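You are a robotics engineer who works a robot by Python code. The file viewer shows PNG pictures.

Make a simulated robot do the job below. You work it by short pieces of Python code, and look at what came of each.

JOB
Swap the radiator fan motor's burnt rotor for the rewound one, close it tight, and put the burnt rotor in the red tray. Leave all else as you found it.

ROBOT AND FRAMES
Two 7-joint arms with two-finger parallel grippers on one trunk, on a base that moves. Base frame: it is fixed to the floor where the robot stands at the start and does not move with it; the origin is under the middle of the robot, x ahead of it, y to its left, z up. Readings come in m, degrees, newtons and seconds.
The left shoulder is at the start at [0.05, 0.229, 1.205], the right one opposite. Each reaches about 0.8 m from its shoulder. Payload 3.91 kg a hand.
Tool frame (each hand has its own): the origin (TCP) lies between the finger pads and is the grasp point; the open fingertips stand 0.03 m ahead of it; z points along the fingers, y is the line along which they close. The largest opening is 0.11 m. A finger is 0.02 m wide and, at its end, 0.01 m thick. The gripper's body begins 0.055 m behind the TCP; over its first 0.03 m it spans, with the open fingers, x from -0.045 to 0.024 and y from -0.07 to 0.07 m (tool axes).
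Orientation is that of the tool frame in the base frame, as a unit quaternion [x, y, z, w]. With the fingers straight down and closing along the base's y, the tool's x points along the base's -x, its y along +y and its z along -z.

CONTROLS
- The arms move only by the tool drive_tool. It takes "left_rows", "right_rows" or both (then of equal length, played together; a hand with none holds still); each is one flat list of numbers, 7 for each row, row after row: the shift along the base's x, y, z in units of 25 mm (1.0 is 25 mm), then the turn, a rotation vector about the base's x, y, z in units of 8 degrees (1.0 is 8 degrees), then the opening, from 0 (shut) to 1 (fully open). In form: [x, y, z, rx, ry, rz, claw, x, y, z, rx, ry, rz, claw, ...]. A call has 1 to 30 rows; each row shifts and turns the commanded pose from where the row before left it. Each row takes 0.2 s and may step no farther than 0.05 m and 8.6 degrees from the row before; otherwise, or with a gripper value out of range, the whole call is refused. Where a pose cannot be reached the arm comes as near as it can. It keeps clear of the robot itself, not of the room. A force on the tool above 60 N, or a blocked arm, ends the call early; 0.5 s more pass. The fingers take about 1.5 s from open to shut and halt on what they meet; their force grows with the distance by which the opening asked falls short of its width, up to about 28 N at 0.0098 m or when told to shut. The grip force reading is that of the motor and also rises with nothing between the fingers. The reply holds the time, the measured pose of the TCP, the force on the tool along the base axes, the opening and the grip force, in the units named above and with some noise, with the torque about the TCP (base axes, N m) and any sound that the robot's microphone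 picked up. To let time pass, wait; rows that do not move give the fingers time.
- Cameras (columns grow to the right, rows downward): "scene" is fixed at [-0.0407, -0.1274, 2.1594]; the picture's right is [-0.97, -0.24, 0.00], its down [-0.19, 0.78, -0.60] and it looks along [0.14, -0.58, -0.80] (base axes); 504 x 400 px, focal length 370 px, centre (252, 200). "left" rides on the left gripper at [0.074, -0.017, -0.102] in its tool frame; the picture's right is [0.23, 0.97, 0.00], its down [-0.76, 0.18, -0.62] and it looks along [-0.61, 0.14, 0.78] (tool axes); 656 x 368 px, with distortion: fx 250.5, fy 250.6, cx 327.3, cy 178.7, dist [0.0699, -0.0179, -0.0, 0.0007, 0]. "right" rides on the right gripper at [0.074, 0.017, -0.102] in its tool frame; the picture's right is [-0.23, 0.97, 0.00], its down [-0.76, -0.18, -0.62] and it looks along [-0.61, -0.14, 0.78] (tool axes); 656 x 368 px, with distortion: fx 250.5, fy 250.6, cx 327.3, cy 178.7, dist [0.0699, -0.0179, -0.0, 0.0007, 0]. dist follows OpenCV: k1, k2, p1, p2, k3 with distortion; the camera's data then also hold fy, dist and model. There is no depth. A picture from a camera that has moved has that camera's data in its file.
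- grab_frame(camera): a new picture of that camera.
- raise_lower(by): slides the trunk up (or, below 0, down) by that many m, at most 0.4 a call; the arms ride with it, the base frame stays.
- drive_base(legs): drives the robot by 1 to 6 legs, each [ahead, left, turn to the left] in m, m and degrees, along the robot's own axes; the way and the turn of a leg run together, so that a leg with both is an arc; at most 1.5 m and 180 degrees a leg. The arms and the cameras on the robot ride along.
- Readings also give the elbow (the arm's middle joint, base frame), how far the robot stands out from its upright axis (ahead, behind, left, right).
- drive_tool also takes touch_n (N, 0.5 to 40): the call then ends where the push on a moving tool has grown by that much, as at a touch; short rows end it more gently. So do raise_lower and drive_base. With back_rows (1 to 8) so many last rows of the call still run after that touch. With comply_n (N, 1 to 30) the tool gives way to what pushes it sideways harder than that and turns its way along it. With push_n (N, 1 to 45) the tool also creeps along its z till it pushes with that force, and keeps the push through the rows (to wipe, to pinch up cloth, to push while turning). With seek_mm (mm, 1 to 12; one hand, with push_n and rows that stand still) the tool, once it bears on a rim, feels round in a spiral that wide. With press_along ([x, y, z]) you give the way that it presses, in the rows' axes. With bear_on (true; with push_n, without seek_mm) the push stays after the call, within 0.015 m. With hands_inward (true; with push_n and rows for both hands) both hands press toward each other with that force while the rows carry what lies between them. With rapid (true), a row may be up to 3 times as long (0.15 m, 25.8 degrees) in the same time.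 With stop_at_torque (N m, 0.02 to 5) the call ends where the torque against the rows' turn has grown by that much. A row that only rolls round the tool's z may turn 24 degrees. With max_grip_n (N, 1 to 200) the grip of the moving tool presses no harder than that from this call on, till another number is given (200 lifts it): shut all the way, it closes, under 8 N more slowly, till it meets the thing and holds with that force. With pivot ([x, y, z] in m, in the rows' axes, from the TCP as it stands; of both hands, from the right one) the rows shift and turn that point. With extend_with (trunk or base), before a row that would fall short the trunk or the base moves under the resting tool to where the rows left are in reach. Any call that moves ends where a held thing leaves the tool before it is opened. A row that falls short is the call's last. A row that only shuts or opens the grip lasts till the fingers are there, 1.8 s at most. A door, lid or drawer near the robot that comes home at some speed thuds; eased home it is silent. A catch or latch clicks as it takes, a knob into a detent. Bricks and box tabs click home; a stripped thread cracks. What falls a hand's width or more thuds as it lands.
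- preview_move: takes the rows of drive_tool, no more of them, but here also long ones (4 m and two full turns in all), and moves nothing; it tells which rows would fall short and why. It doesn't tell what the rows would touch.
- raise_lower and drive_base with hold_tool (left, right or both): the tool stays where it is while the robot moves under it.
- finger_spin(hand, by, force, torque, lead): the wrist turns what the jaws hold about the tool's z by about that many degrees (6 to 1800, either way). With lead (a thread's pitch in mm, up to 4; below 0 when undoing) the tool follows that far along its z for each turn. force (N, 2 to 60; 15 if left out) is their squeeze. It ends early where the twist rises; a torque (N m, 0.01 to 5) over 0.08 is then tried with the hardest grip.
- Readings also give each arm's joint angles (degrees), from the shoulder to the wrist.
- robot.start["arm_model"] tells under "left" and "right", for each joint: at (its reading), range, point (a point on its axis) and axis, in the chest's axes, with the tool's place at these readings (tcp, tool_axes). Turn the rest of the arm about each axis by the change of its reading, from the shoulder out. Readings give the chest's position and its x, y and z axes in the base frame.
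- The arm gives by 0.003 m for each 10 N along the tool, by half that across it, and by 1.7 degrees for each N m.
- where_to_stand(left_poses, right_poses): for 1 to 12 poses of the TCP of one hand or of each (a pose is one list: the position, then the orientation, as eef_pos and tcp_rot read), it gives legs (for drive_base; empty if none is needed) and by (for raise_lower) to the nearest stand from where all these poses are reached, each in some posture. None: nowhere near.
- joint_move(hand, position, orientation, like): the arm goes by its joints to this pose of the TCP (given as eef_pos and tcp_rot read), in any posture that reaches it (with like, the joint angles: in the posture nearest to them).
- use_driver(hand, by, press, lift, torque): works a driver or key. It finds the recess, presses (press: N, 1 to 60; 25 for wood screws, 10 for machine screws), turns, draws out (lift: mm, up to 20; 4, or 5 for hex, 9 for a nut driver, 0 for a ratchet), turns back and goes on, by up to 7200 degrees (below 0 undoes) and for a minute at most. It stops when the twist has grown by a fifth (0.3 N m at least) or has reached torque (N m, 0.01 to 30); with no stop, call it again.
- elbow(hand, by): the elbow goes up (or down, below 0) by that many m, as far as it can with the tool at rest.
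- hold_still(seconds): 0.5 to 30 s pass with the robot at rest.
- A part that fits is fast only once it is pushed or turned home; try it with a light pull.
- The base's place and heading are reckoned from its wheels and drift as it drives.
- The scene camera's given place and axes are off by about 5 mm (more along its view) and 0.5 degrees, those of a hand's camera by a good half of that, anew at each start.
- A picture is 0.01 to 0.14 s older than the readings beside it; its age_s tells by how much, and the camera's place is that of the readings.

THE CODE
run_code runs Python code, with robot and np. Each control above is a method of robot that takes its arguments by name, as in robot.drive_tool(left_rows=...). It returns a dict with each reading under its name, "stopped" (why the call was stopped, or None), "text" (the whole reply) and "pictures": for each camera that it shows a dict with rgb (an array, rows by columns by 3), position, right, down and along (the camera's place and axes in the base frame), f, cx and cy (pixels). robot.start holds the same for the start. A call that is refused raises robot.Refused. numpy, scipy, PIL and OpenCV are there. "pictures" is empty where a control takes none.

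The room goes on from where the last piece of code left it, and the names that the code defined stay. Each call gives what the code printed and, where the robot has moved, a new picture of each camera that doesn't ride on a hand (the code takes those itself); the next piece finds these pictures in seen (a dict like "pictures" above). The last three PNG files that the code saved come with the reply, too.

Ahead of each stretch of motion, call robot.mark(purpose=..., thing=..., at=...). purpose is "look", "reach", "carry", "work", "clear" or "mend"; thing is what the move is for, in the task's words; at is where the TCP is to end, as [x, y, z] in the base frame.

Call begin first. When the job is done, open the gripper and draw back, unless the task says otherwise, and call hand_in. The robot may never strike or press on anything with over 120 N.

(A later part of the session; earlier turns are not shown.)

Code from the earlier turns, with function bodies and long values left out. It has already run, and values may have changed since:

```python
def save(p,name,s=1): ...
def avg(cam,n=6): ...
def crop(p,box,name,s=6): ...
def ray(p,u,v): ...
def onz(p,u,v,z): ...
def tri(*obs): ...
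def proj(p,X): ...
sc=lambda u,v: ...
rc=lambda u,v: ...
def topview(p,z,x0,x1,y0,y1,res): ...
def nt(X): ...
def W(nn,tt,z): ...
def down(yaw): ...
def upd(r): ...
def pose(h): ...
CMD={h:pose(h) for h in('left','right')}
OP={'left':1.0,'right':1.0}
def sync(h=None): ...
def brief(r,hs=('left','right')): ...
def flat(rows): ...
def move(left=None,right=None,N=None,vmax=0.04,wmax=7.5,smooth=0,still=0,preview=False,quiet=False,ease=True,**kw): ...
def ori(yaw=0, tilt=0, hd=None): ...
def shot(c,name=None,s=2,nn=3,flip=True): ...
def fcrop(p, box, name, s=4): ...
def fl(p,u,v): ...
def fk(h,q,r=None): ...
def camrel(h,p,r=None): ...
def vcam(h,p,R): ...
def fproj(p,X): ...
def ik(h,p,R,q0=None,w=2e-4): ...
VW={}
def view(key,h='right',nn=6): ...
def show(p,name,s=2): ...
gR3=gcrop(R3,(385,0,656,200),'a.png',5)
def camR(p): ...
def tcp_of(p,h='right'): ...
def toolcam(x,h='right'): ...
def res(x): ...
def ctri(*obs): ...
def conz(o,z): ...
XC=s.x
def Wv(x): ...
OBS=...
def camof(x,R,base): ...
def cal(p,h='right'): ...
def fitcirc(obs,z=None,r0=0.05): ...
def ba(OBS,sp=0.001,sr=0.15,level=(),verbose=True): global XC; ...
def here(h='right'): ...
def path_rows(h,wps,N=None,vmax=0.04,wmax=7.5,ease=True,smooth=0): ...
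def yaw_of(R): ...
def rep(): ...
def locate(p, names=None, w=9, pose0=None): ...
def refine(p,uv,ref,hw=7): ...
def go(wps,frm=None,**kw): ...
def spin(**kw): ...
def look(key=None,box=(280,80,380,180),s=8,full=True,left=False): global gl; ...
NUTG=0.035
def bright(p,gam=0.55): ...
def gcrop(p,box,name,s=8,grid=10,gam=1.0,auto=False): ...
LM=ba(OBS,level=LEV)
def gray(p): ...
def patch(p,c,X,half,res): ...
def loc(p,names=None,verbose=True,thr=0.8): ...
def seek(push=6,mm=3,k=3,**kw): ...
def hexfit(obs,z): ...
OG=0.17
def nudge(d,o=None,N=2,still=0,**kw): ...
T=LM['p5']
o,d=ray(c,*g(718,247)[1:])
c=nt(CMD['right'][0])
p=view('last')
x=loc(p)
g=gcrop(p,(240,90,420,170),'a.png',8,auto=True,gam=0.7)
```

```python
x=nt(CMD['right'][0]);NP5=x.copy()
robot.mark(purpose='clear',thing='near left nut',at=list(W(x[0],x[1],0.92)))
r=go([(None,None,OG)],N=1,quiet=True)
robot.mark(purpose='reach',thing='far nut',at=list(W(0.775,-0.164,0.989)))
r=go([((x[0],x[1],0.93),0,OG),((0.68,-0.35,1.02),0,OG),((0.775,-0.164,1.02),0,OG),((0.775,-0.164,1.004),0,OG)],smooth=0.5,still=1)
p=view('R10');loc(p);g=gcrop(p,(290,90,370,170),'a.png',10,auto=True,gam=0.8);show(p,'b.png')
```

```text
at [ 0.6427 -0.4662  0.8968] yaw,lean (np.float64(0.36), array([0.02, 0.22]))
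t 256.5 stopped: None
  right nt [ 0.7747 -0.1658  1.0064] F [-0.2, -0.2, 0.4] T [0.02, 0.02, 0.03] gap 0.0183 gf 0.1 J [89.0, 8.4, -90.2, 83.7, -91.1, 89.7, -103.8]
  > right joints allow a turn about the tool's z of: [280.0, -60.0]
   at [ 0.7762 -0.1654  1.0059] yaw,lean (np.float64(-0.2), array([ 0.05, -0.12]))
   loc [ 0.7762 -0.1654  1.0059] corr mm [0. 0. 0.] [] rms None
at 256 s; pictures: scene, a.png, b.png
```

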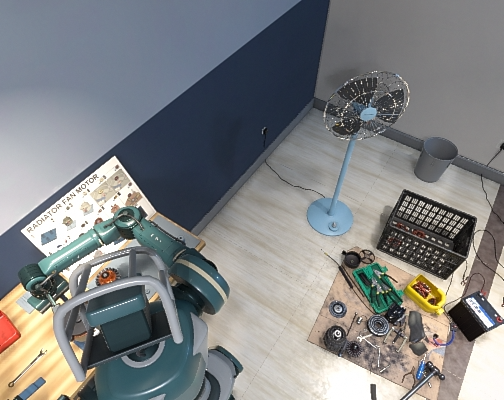

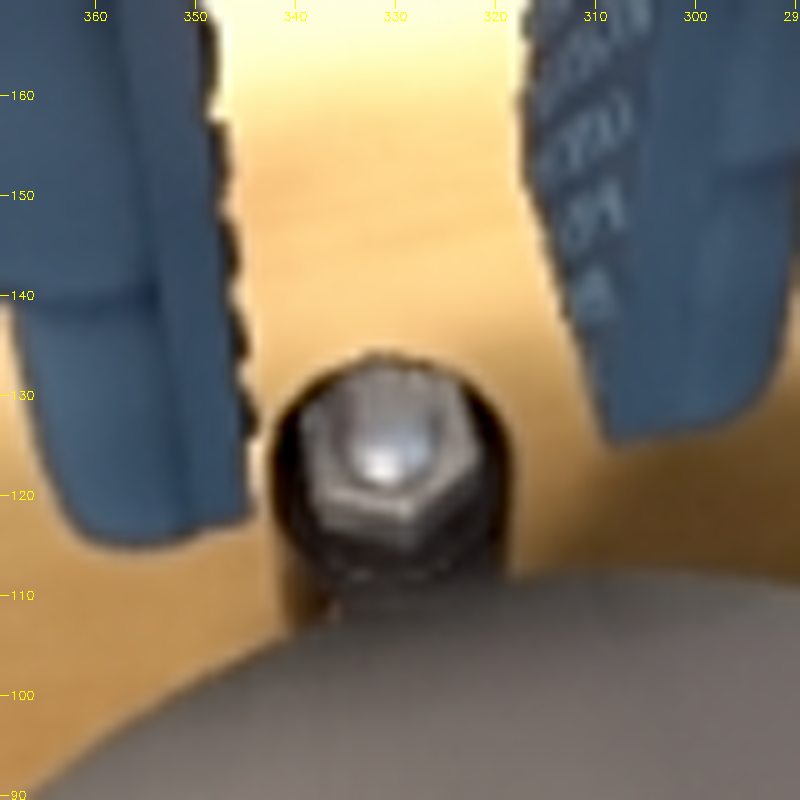

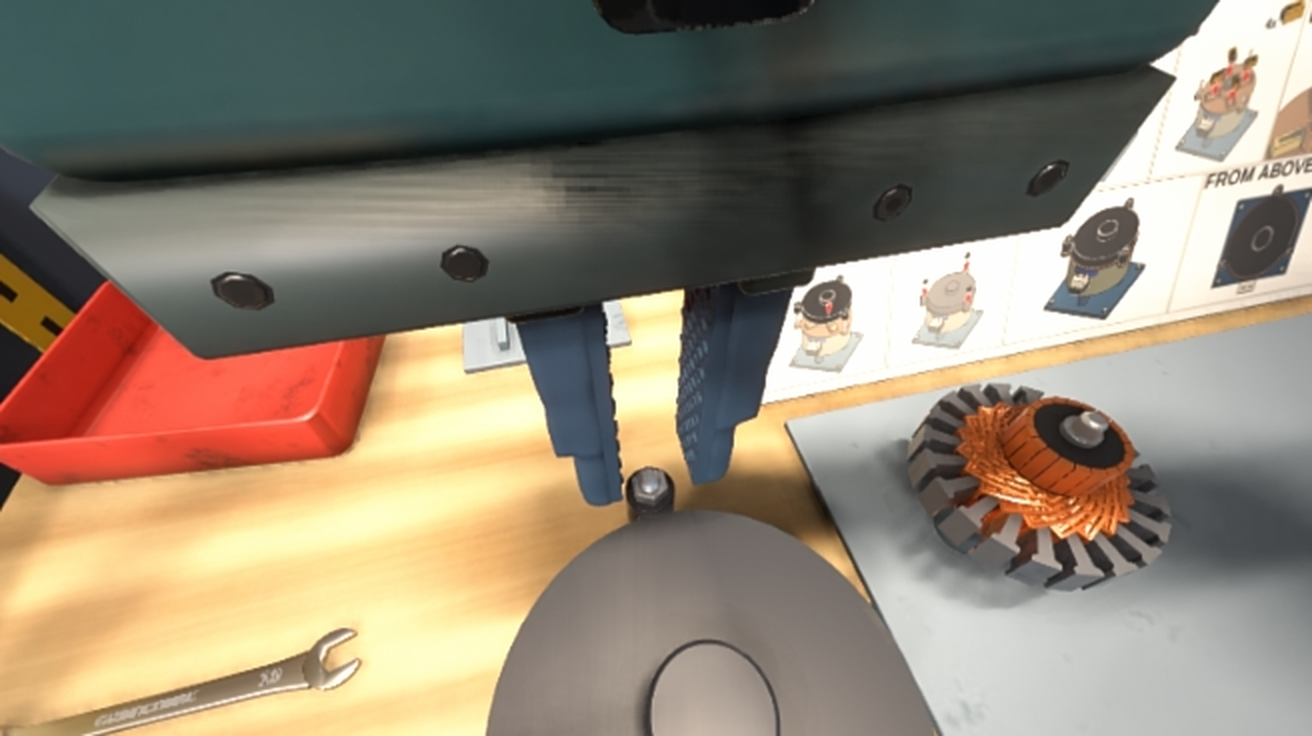

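```python
hc=hexfit([g(*a) for a in [(370,360),(455,372),(481,455),(405,515),(318,497),(298,415)]],0.9629);print(hc);NC=hc[0]
print('boss',fitcirc([fl(p,*a) for a in [(650,710),(662,668),(708,641),(755,662),(777,710)]],z=0.9686,r0=0.0146))
print('cover',fitcirc([fl(p,*a) for a in [(488,730),(510,640),(575,555),(705,511),(810,548),(885,630),(932,725)]],z=0.958))
r=go([((NC[0]-0.0005,NC[1]+0.0003,0.9884),0,OG)],vmax=0.006,touch_n=4,still=1)
p=view('last');g=gcrop(p,(290,90,370,170),'a.png',10,auto=True,gam=0.8)
```

```text
(array([ 0.7764, -0.1649,  0.9629]), np.float64(0.0057261466555367175), np.float64(1.3450677539572427), array([  -0.,  -57., -117.,  178.,  121.,   63.]))
boss (array([ 0.7159, -0.1659,  0.0143,  0.9686]), 9e-05)
cover (array([ 0.7157, -0.1653,  0.0525,  0.958 ]), 0.00047)
t 257.9 stopped: None
  right nt [ 0.7745 -0.1662  0.9895] F [-0.1, 0.1, -0.1] T [0.02, 0.03, 0.01] gap 0.0183 gf 0.1 J [87.6, 8.2, -91.3, 83.3, -92.4, 88.2, -103.9]
  > right joints allow a turn about the tool's z of: [280.0, -60.0]
   at [ 0.7772 -0.1655  0.99  ] yaw,lean (np.float64(-0.32), array([ 0.2 , -0.25]))
at 258 s; pictures: scene, a.png
```

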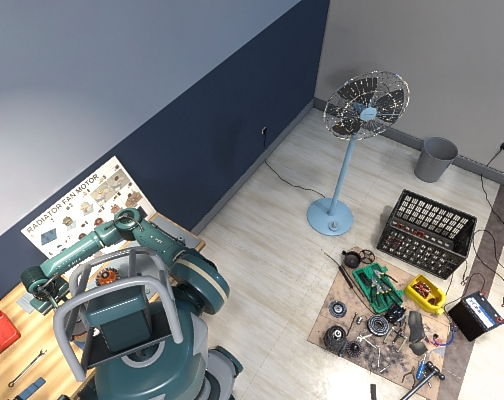

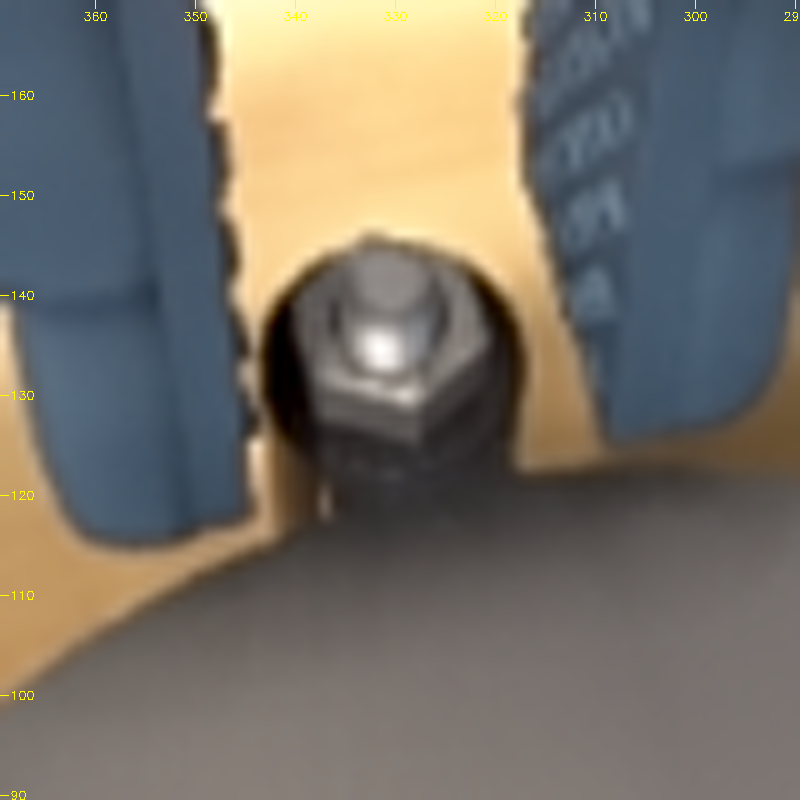

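```python
LM['C']=np.array([0.7754,-0.1645,0.9675])
robot.mark(purpose='work',thing='far nut',at=list(W(0.7754,-0.1645,0.998)))
r=spin(by=-1800,force=24,torque=1.0,lead=-1.0)
p=view('last');g=gcrop(p,(290,90,370,170),'a.png',10,auto=True,gam=0.8);show(p,'b.png')
```

```text
t 322.0 stopped: None
  right nt [ 0.7761 -0.1653  0.9928] F [-0.1, -0.4, -0.6] T [0.01, -0.04, 0.0] gap 0.0174 gf 0.2 J [88.0, 8.4, -91.3, 83.5, -91.8, 88.1, -144.3]
  > fingers rolled: -940.0
  > strokes: 6
  meanF [0.05, 0.25, 0.16]
   at [ 0.7771 -0.1654  0.9919] yaw,lean (np.float64(40.06), array([0.13, 0.1 ]))
at 322 s; pictures: scene, a.png, b.png
```

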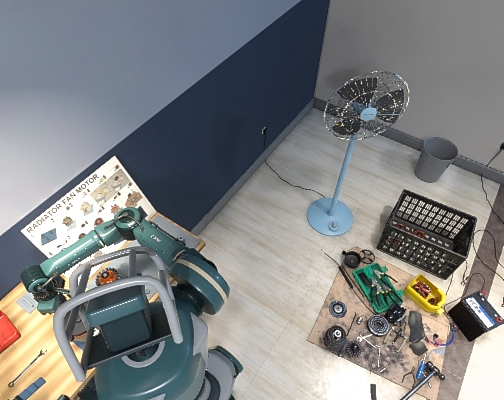

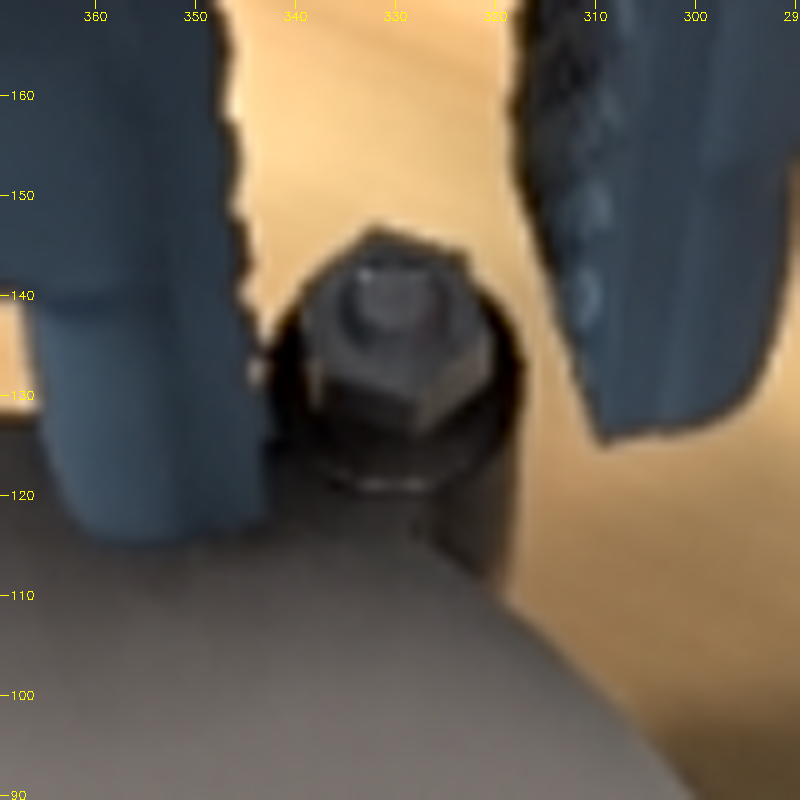

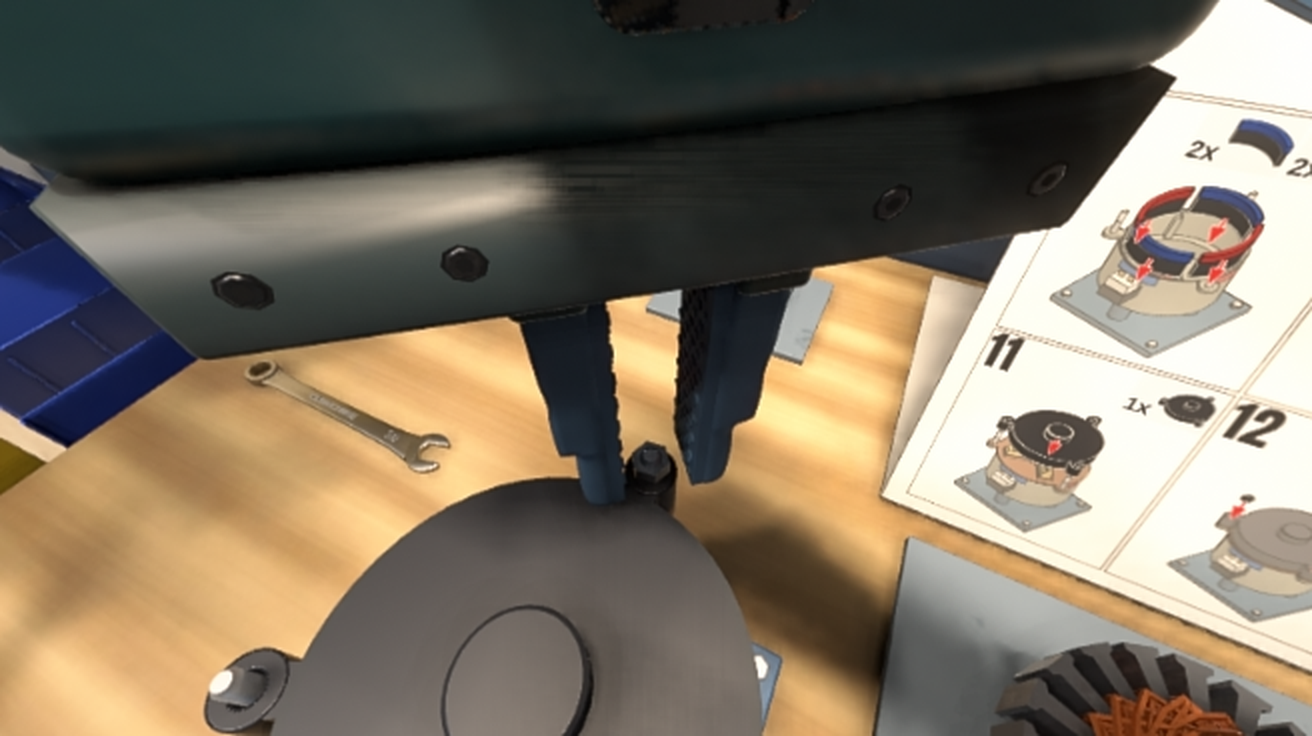

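```python
r=spin(by=-1800,force=15,lead=-1.0)
p=view('last');g=gcrop(p,(290,90,370,170),'a.png',10,auto=True,gam=0.8)
```

```text
t 360.7 stopped: it has come off its thread and is still held
  right nt [ 0.7755 -0.1654  0.9987] F [0.1, 0.7, -0.3] T [-0.01, 0.02, 0.02] gap 0.0093 gf 16.5 J [88.2, 8.4, -90.4, 83.1, -91.2, 89.2, -145.0]
  > fingers rolled: -540.0
  > strokes: 4
  > stopped: it has come off its thread and is still held
  meanF None
   at [ 0.7758 -0.1648  0.9983] yaw,lean (np.float64(40.51), array([-0.41,  0.02]))
at 361 s; pictures: scene, a.png
```

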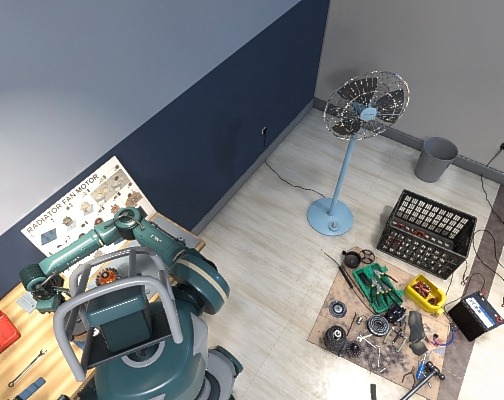

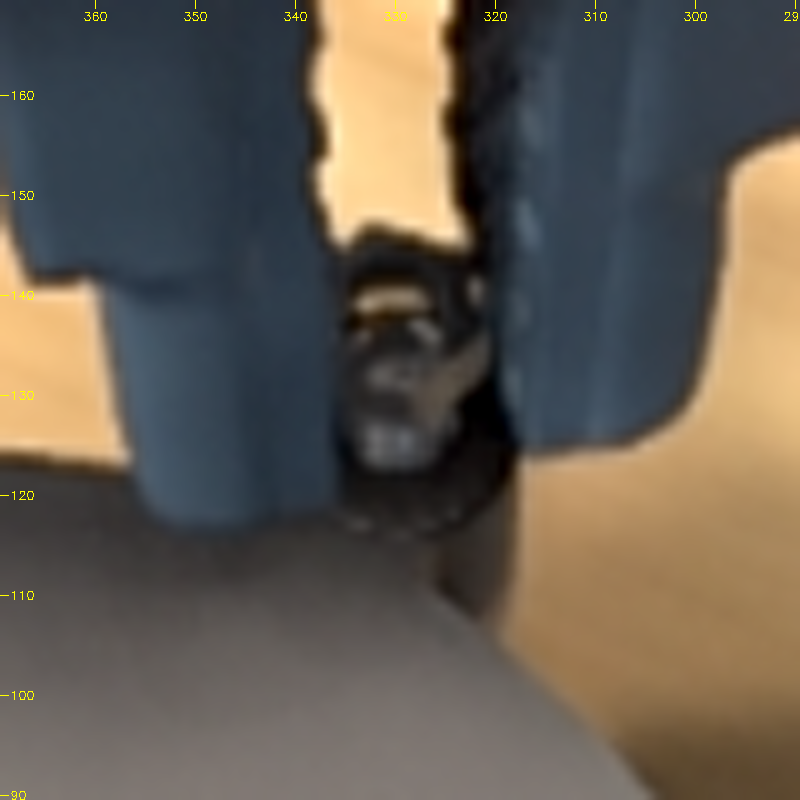

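```python
OP['right']=NUTG;x=nt(CMD['right'][0]);T=LM['p6']
robot.mark(purpose='carry',thing='far nut',at=list(W(T[0],T[1],0.897)))
r=go([((x[0],x[1],1.02),40,NUTG),((0.70,-0.33,1.02),20,NUTG),((T[0],T[1],0.935),0,NUTG),((T[0],T[1],0.905),0,NUTG)],smooth=0.5,still=1)
p=view('R11');x=loc(p,['p1','p2','p3','stand']);g=gcrop(p,(290,80,490,170),'a.png',7,auto=True,gam=0.7)
```

```text
t 363.8 stopped: None
  right nt [ 0.6412 -0.5083  0.9078] F [-1.1, -0.2, 0.4] T [0.04, 0.03, 0.04] gap 0.0093 gf 16.5 J [73.3, 78.7, -95.4, 129.1, -106.8, 75.3, -126.6]
  > right joints allow a turn about the tool's z of: [300.0, -40.0]
   at [ 0.6414 -0.5085  0.9081] yaw,lean (np.float64(0.14), array([0.18, 0.01]))
   loc [ 0.641  -0.5085  0.9077] corr mm [-0.4 -0.  -0.4] [('stand', 0.99)] rms 0.11
at 364 s; pictures: scene, a.png
```

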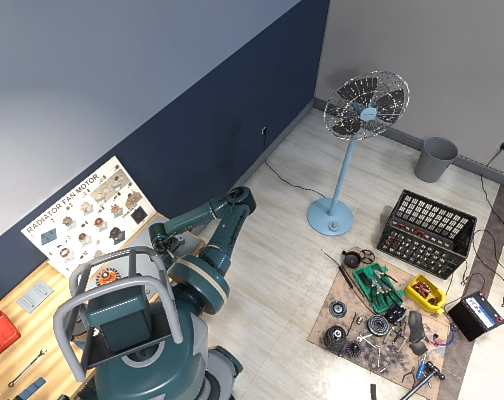

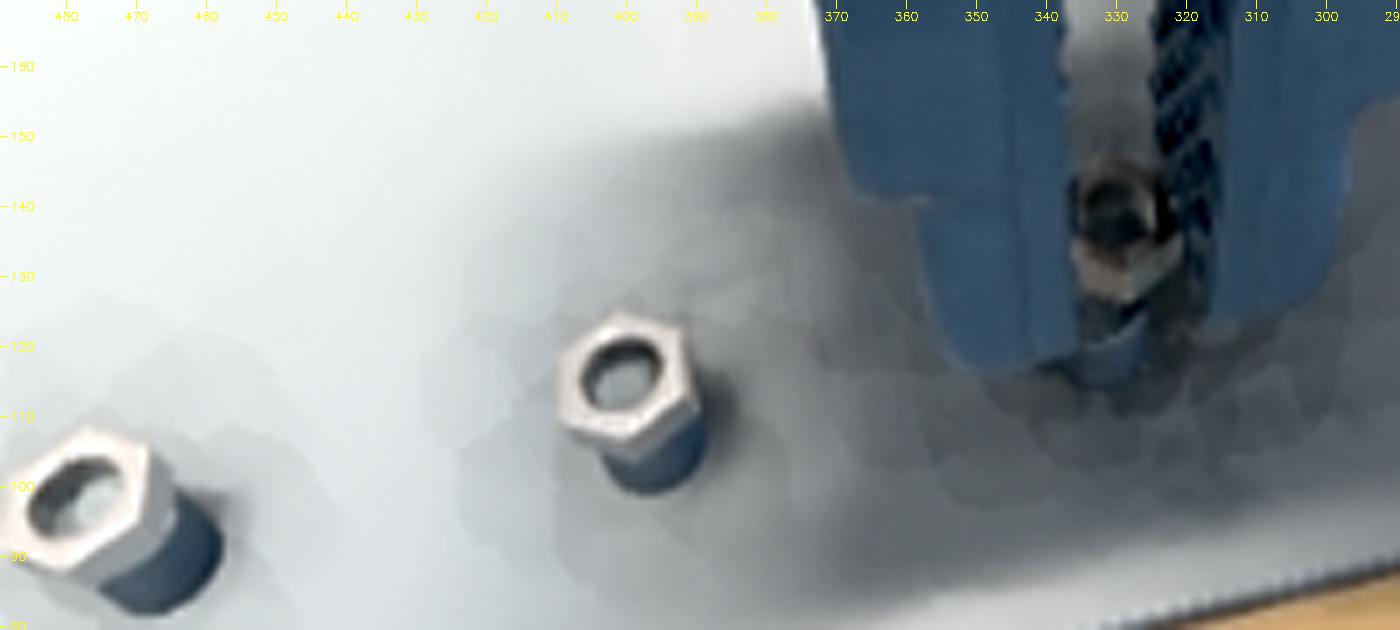

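```python
print(hexfit([g(*a) for a in [(622,310),(686,330),(692,400),(626,446),(561,422),(559,355)]],0.871),LM['p5'])
c=nt(CMD['right'][0]);tg=c[:2]+[0.0017,0.0018]
r=go([((*tg,0.902),0,NUTG),((*tg,0.892),0,NUTG)],vmax=0.0015,ease=False,touch_n=4)
p=view('last');x=loc(p,['p2','p3','stand']);g=gcrop(p,(290,80,490,170),'a.png',7,auto=True,gam=0.7)
```

```text
(array([ 0.641 , -0.4671,  0.871 ]), np.float64(0.0059903582787494), np.float64(-1.1859321379366492), array([  -0.,  -60., -123.,  179.,  119.,   59.])) [ 0.643  -0.4662  0.8666]
t 365.6 stopped: stopped in row 6 (right hand): the force on the tool changed by as much as was asked; the commanded pose now lies on the row's line, as far along as the tool got
  right nt [ 0.6436 -0.5049  0.9021] F [-0.1, 0.0, -0.9] T [0.0, 0.02, 0.0] gap 0.0093 gf 16.7 J [72.6, 77.5, -95.7, 128.2, -107.6, 74.7, -126.1]
  > right joints allow a turn about the tool's z of: [300.0, -40.0]
  > stopped in row 6 (right hand): the force on the tool changed by as much as was asked; the commanded pose now lies on the row's line, as far along as the tool got
   at [ 0.6444 -0.5049  0.9024] yaw,lean (np.float64(0.04), array([ 0.16, -0.04]))
   loc [ 0.6444 -0.5049  0.9024] corr mm [0. 0. 0.] [] rms None
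at 366 s; pictures: scene, a.png
```

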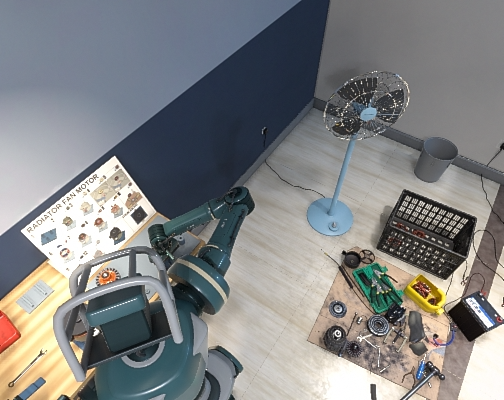

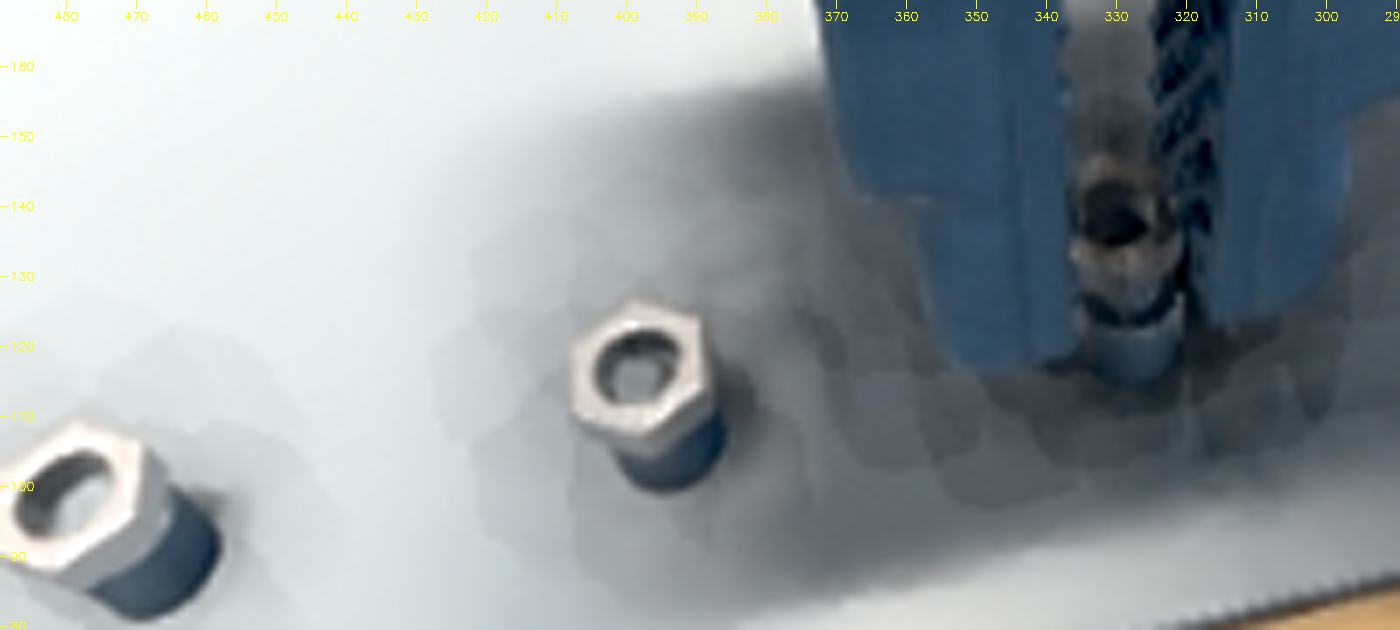

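```python
print(hexfit([g(*a) for a in [(637,298),(700,320),(707,390),(638,435),(572,410),(570,342)]],0.871),LM['p5'])
c=nt(CMD['right'][0]);tg=c[:2]+[-0.0011,-0.0013]
r=go([((*tg,0.9015),0,NUTG),((*tg,0.893),0,NUTG)],vmax=0.001,ease=False,touch_n=4)
p=view('last');g=gcrop(p,(290,80,490,170),'a.png',7,auto=True,gam=0.7)
```

```text
(array([ 0.6424, -0.4656,  0.871 ]), np.float64(0.005886007885433993), np.float64(-2.4446578597451105), array([  -2.,  -61., -123.,  178.,  117.,   58.])) [ 0.643  -0.4662  0.8666]
t 367.2 stopped: stopped in row 6 (right hand): the force on the tool changed by as much as was asked; the commanded pose now lies on the row's line, as far along as the tool got
  right nt [ 0.642  -0.5065  0.9011] F [0.2, 0.2, 0.5] T [0.0, 0.05, -0.01] gap 0.0093 gf 16.2 J [72.4, 77.6, -95.6, 128.0, -107.3, 74.7, -126.4]
  > right joints allow a turn about the tool's z of: [300.0, -40.0]
  > stopped in row 6 (right hand): the force on the tool changed by as much as was asked; the commanded pose now lies on the row's line, as far along as the tool got
   at [ 0.6438 -0.5064  0.9   ] yaw,lean (np.float64(-0.06), array([-0.19,  0.04]))
at 367 s; pictures: scene, a.png
```

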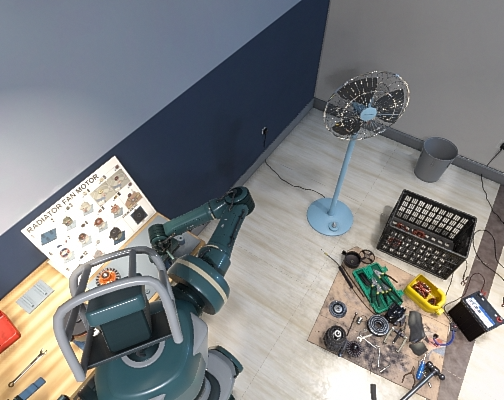

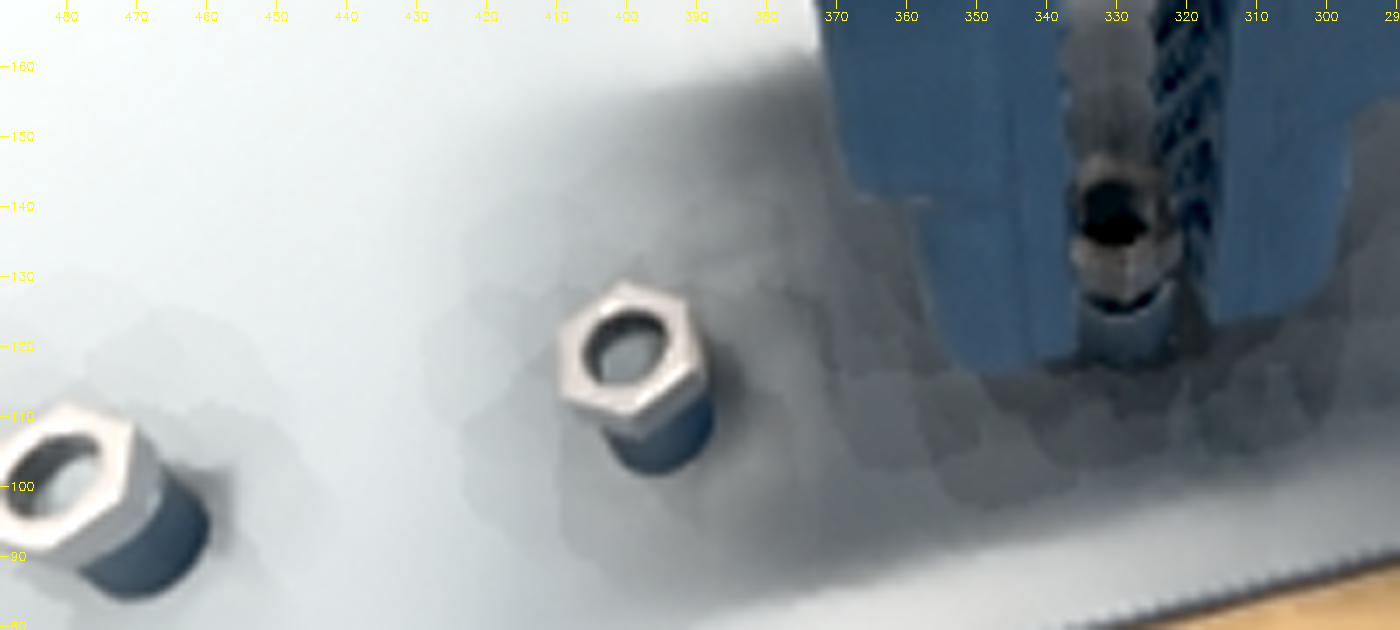

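```python
r=seek(5,3)
p=view('last');g=gcrop(p,(290,80,490,170),'a.png',7,auto=True,gam=0.7)
```

```text
t 374.2 stopped: stopped in row 3 (right hand): it sank and bears again, or is held from two sides; the commanded pose is now the measured one
  right nt [ 0.6421 -0.5065  0.8983] F [-0.5, 1.2, -0.1] T [0.05, 0.07, 0.02] gap 0.0093 gf 16.0 J [71.5, 77.4, -95.0, 127.4, -107.0, 74.9, -126.8]
  > right joints allow a turn about the tool's z of: [300.0, -40.0]
  > the right tool went since the first touch: [-0.0004, -0.0009, -0.0002]
  > stopped in row 3 (right hand): it sank and bears again, or is held from two sides; the commanded pose is now the measured one
   at [ 0.6432 -0.5066  0.8975] yaw,lean (np.float64(-0.01), array([-0.74,  0.15]))
at 374 s; pictures: scene, a.png
```

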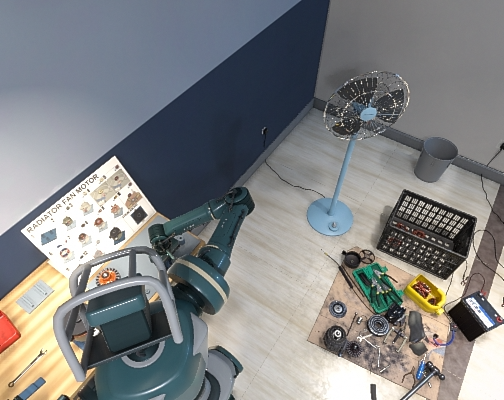

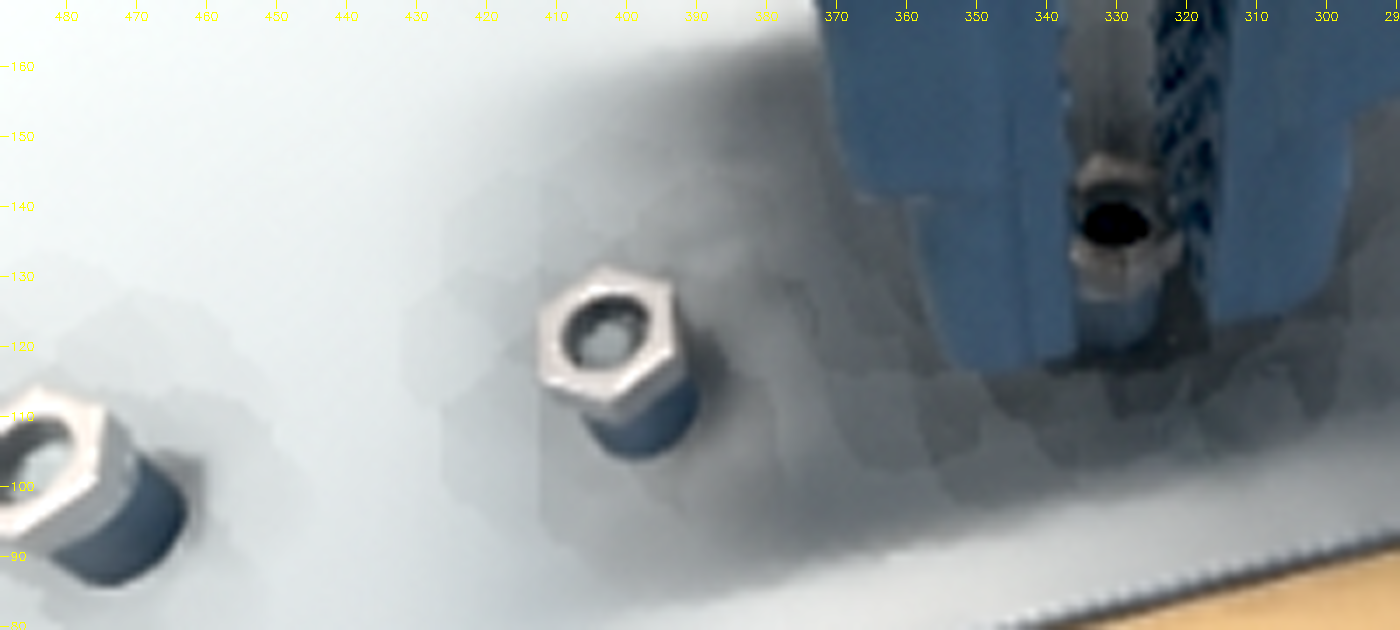

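```python
x=nt(CMD['right'][0]);NP6=x.copy()
robot.mark(purpose='clear',thing='far nut',at=list(W(x[0],x[1],0.92)))
r=go([(None,None,OG)],N=1,quiet=True)
CC=np.array([0.7148,-0.1653])
robot.mark(purpose='reach',thing='motor cover',at=list(W(*CC,0.989)))
r=go([((x[0],x[1],0.93),0,OG),((0.675,-0.34,1.02),0,0.38),((*CC,1.02),0,0.38),((*CC,1.004),0,0.38)],smooth=0.5,still=1)
p=view('R12');loc(p);g=gcrop(p,(200,20,470,215),'a.png',5,auto=True,gam=0.8);show(p,'b.png')
```

```text
at [ 0.6445 -0.5073  0.897 ] yaw,lean (np.float64(-0.01), array([-0.79,  0.07]))
t 377.8 stopped: None
  right nt [ 0.7122 -0.1689  1.0049] F [0.2, -0.8, -0.2] T [0.02, -0.01, -0.02] gap 0.0416 gf 0.0 J [85.9, 11.2, -87.3, 98.3, -94.0, 92.7, -92.3]
  > right joints allow a turn about the tool's z of: [270.0, -80.0]
   at [ 0.7149 -0.1674  1.0039] yaw,lean (np.float64(0.02), array([ 0.21, -0.29]))
   loc [ 0.7137 -0.1678  1.0043] corr mm [-1.2 -0.4  0.4] [('p2', 0.97), ('p3', 0.96), ('boltFR', 0.94)] rms 0.11
at 378 s; pictures: scene, a.png, b.png
```

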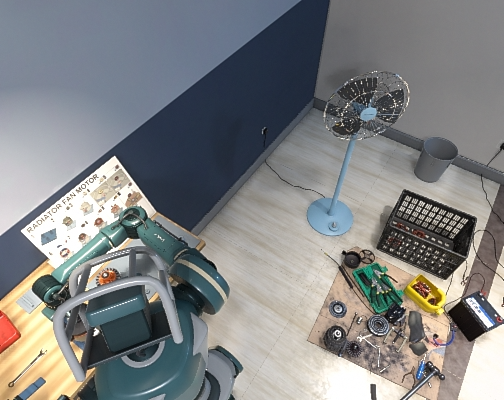

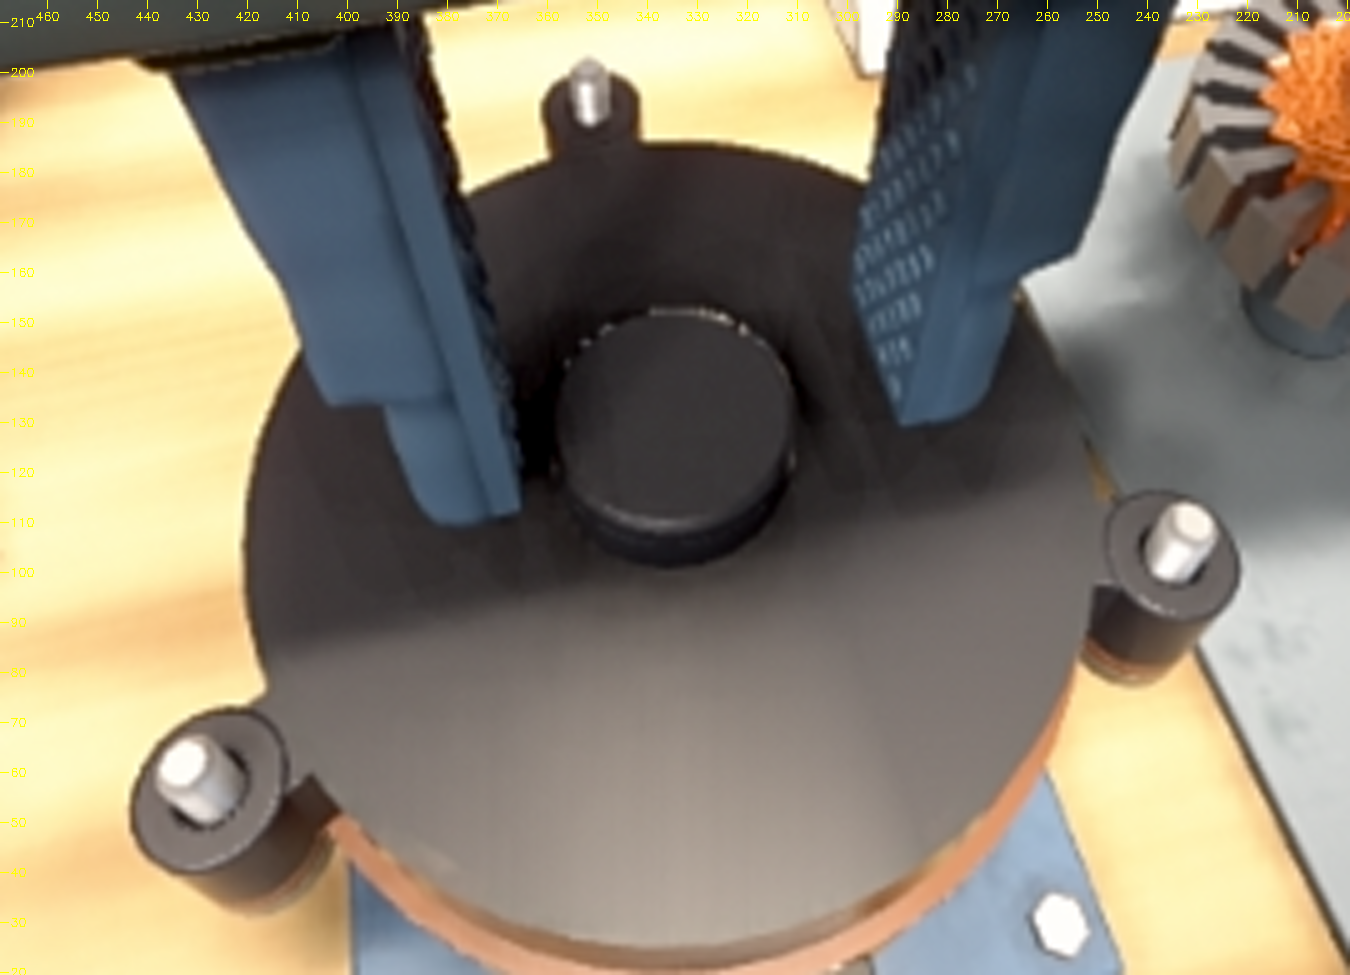

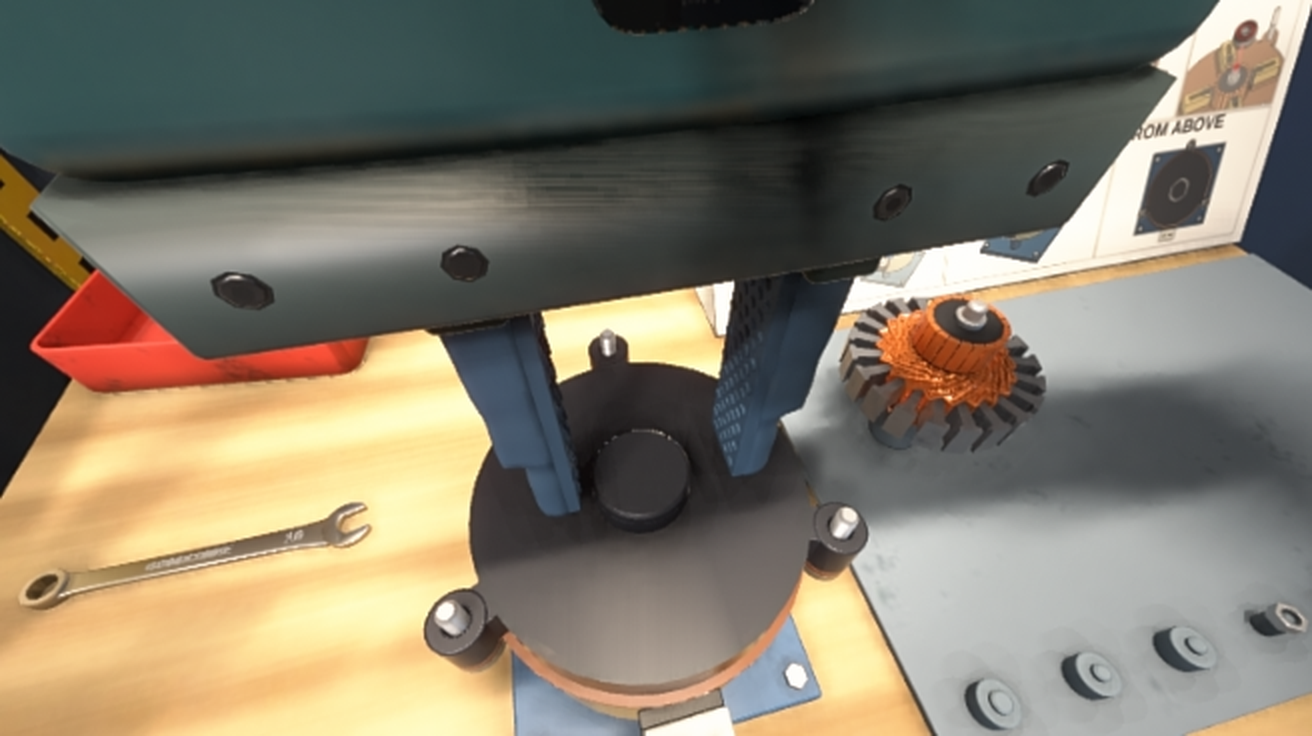

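```python
R12=VW['R12']
OBS['A'].append(g(1189,519));OBS['B'].append(g(183,760));OBS['C']=[g(590,70),gR3(718,73)];OBS['boltFR'].append(g(1060,923))
for k in('p1','p2','p3'): pass
OBS['p1'].append(fl(R12,997,702));OBS['p2'].append(fl(R12,1098,674));OBS['p3'].append(fl(R12,1194,646));OBS['rot'].append(fl(R12,980,308))
LEV=[('p1','p2','p3'),('p4','p5','p6'),('A','B','C'),('h1','h2','h3','Bh1','Bh2')]
LM=ba(OBS,level=LEV);print({k:LM[k] for k in('A','B','C','rot','p1','p2','p3')})
print('boss',fitcirc([g(*a) for a in [(556,420),(575,352),(630,317),(700,311),(765,345),(796,410),(770,480),(680,525),(590,500)]],z=0.9686,r0=0.0146))
print('cover',fitcirc([g(*a) for a in [(244,540),(262,430),(480,187),(680,142),(850,175),(1060,370),(1090,620),(1000,810),(850,915),(690,945),(500,910),(350,815)]],z=0.958))
r=go([((CC[0]+0.0002,CC[1]+0.001,0.9892),0,0.36)],vmax=0.005,touch_n=4,still=1)
p=view('last');loc(p);g=gcrop(p,(260,70,400,190),'a.png',8,auto=True,gam=0.8)
```

```text
view [ 0.6595 -0.4088  1.0378] [ 0.1 -0.2 -0. ] [-0.03  0.05 -0.06]
view [ 0.669  -0.3015  1.0383] [-0.1 -0.3 -0.7] [ 0.02 -0.06 -0.03]
view [ 0.6874 -0.2173  1.0093] [ 0.9 -0.3  1.1] [-0.03  0.04 -0.01]
view [ 0.6919 -0.2211  0.9886] [-0.3  0.7 -0.2] [-0.01 -0.06 -0.01]
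view [ 0.6426 -0.4262  0.907 ] [ 0.7  0.3 -0.9] [ 0.05 -0.03 -0.19]
view [ 0.7134 -0.1676  1.0047] [-1.4 -0.2  0.9] [-0.04  0.03  0.24]
rms 0.4057574414040206 XC [-0.0033 -0.0017  0.0035] [ 0.285  -0.2108  0.0715] [ 0.0192  0.0009 -0.0003]
{'A': array([ 0.69  , -0.2203,  0.9666]), 'B': array([ 0.6886, -0.1096,  0.9666]), 'C': array([ 0.775 , -0.1652,  0.9664]), 'rot': array([ 0.7695, -0.3246,  0.953 ]), 'p1': array([ 0.6418, -0.2903,  0.8662]), 'p2': array([ 0.6422, -0.3358,  0.8662]), 'p3': array([ 0.6426, -0.3809,  0.8663])}
boss (array([ 0.7149, -0.1652,  0.0145,  0.9686]), 0.00021)
cover (array([ 0.7144, -0.1652,  0.0524,  0.958 ]), 0.0003)
t 379.4 stopped: None
  right nt [ 0.7142 -0.166   0.99  ] F [0.3, 0.3, -0.2] T [0.03, 0.03, 0.03] gap 0.0399 gf 0.1 J [84.5, 10.7, -88.5, 97.5, -95.5, 91.4, -92.5]
  > right joints allow a turn about the tool's z of: [270.0, -80.0]
   at [ 0.7161 -0.1652  0.9904] yaw,lean (np.float64(-0.14), array([ 0.23, -0.16]))
   loc [ 0.7153 -0.1656  0.9903] corr mm [-0.7 -0.4 -0.2] [('p2', 0.98), ('p3', 0.99), ('boltFR', 0.98)] rms 0.36
at 379 s; pictures: scene, a.png
```

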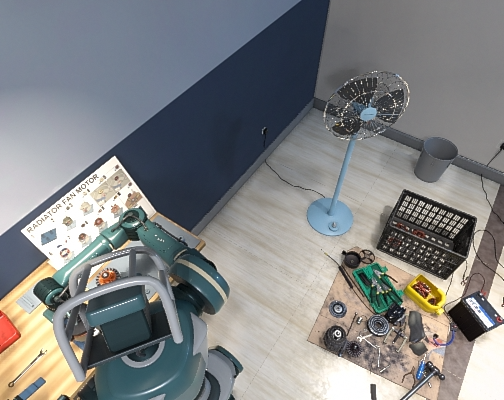

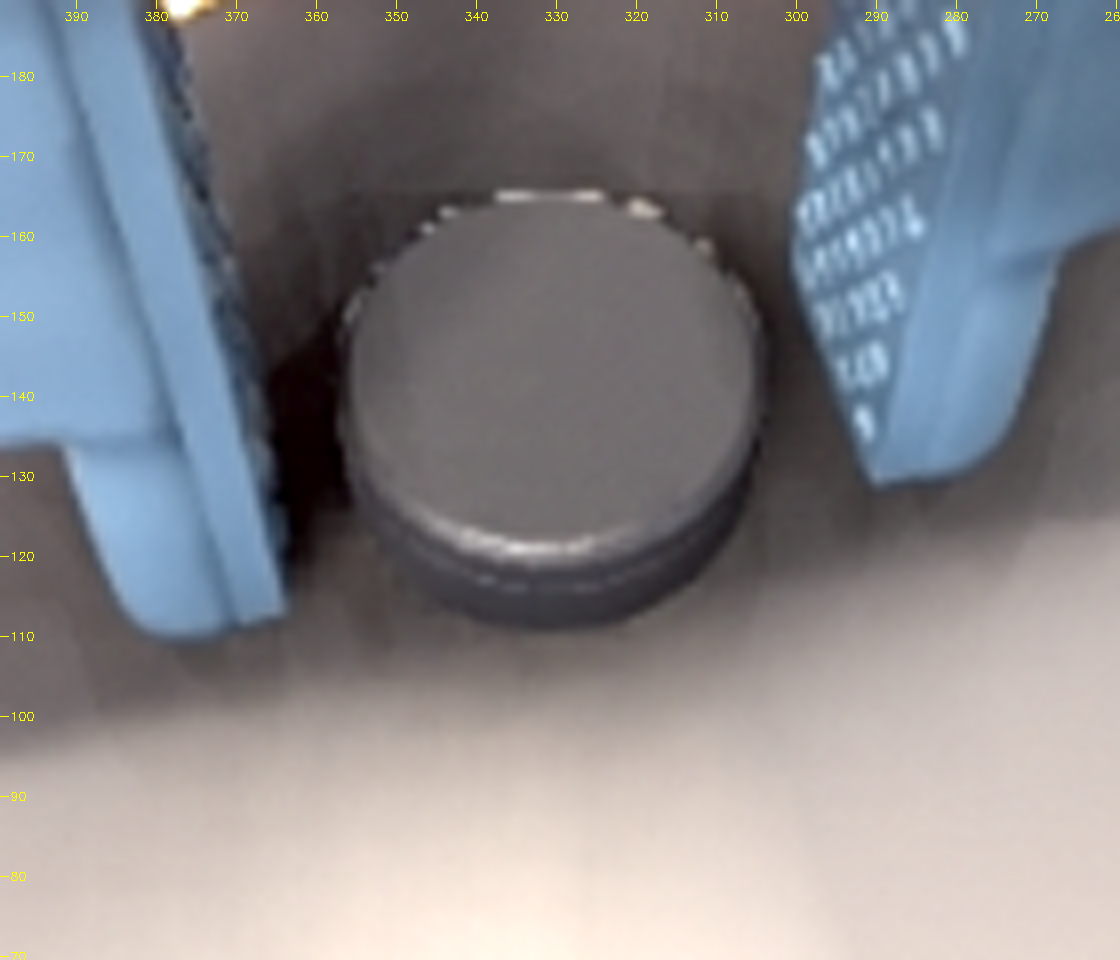

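```python
robot.mark(purpose='work',thing='motor cover',at=list(W(*CC,1.03)))
r=go([(None,None,0.1)],N=1,still=2);print(r.get('right_mean force'))
p=view('covgrip');loc(p);COVCMD=nt(CMD['right'][0])
r=go([(COVCMD+[0,0,0.012],0,0.1)],vmax=0.002,ease=False,touch_n=20,still=2);print(r.get('right_mean force'))
p=view('last');show(p,'b.png');gl=gcrop(avg('left',4),(200,20,420,190),'c.png',5)
```

```text
t 380.6 stopped: None
  right nt [ 0.7142 -0.1657  0.9899] F [0.2, 0.5, 0.2] T [0.0, -0.01, 0.01] gap 0.0295 gf 28.0 J [84.5, 10.7, -88.5, 97.5, -95.5, 91.3, -92.6]
  > right joints allow a turn about the tool's z of: [270.0, -80.0]
   at [ 0.716  -0.165   0.9903] yaw,lean (np.float64(-0.07), array([ 0.24, -0.13]))
[0.11, 0.21, -0.07]
   loc [ 0.7153 -0.1655  0.9902] corr mm [-0.7 -0.5 -0.2] [('p2', 0.98), ('p3', 0.98), ('boltFR', 0.99)] rms 0.38
t 382.4 stopped: None
  right nt [ 0.7149 -0.1673  1.0022] F [-0.5, 0.3, -1.6] T [-0.03, 0.02, -0.03] gap 0.0295 gf 27.6 J [85.6, 10.8, -87.5, 97.7, -94.2, 92.4, -92.5]
  > right joints allow a turn about the tool's z of: [270.0, -80.0]
   at [ 0.7161 -0.1667  1.0017] yaw,lean (np.float64(-0.09), array([ 0.18, -0.14]))
[0.13, 1.04, -1.69]
at 382 s; pictures: scene, b.png, c.png
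```

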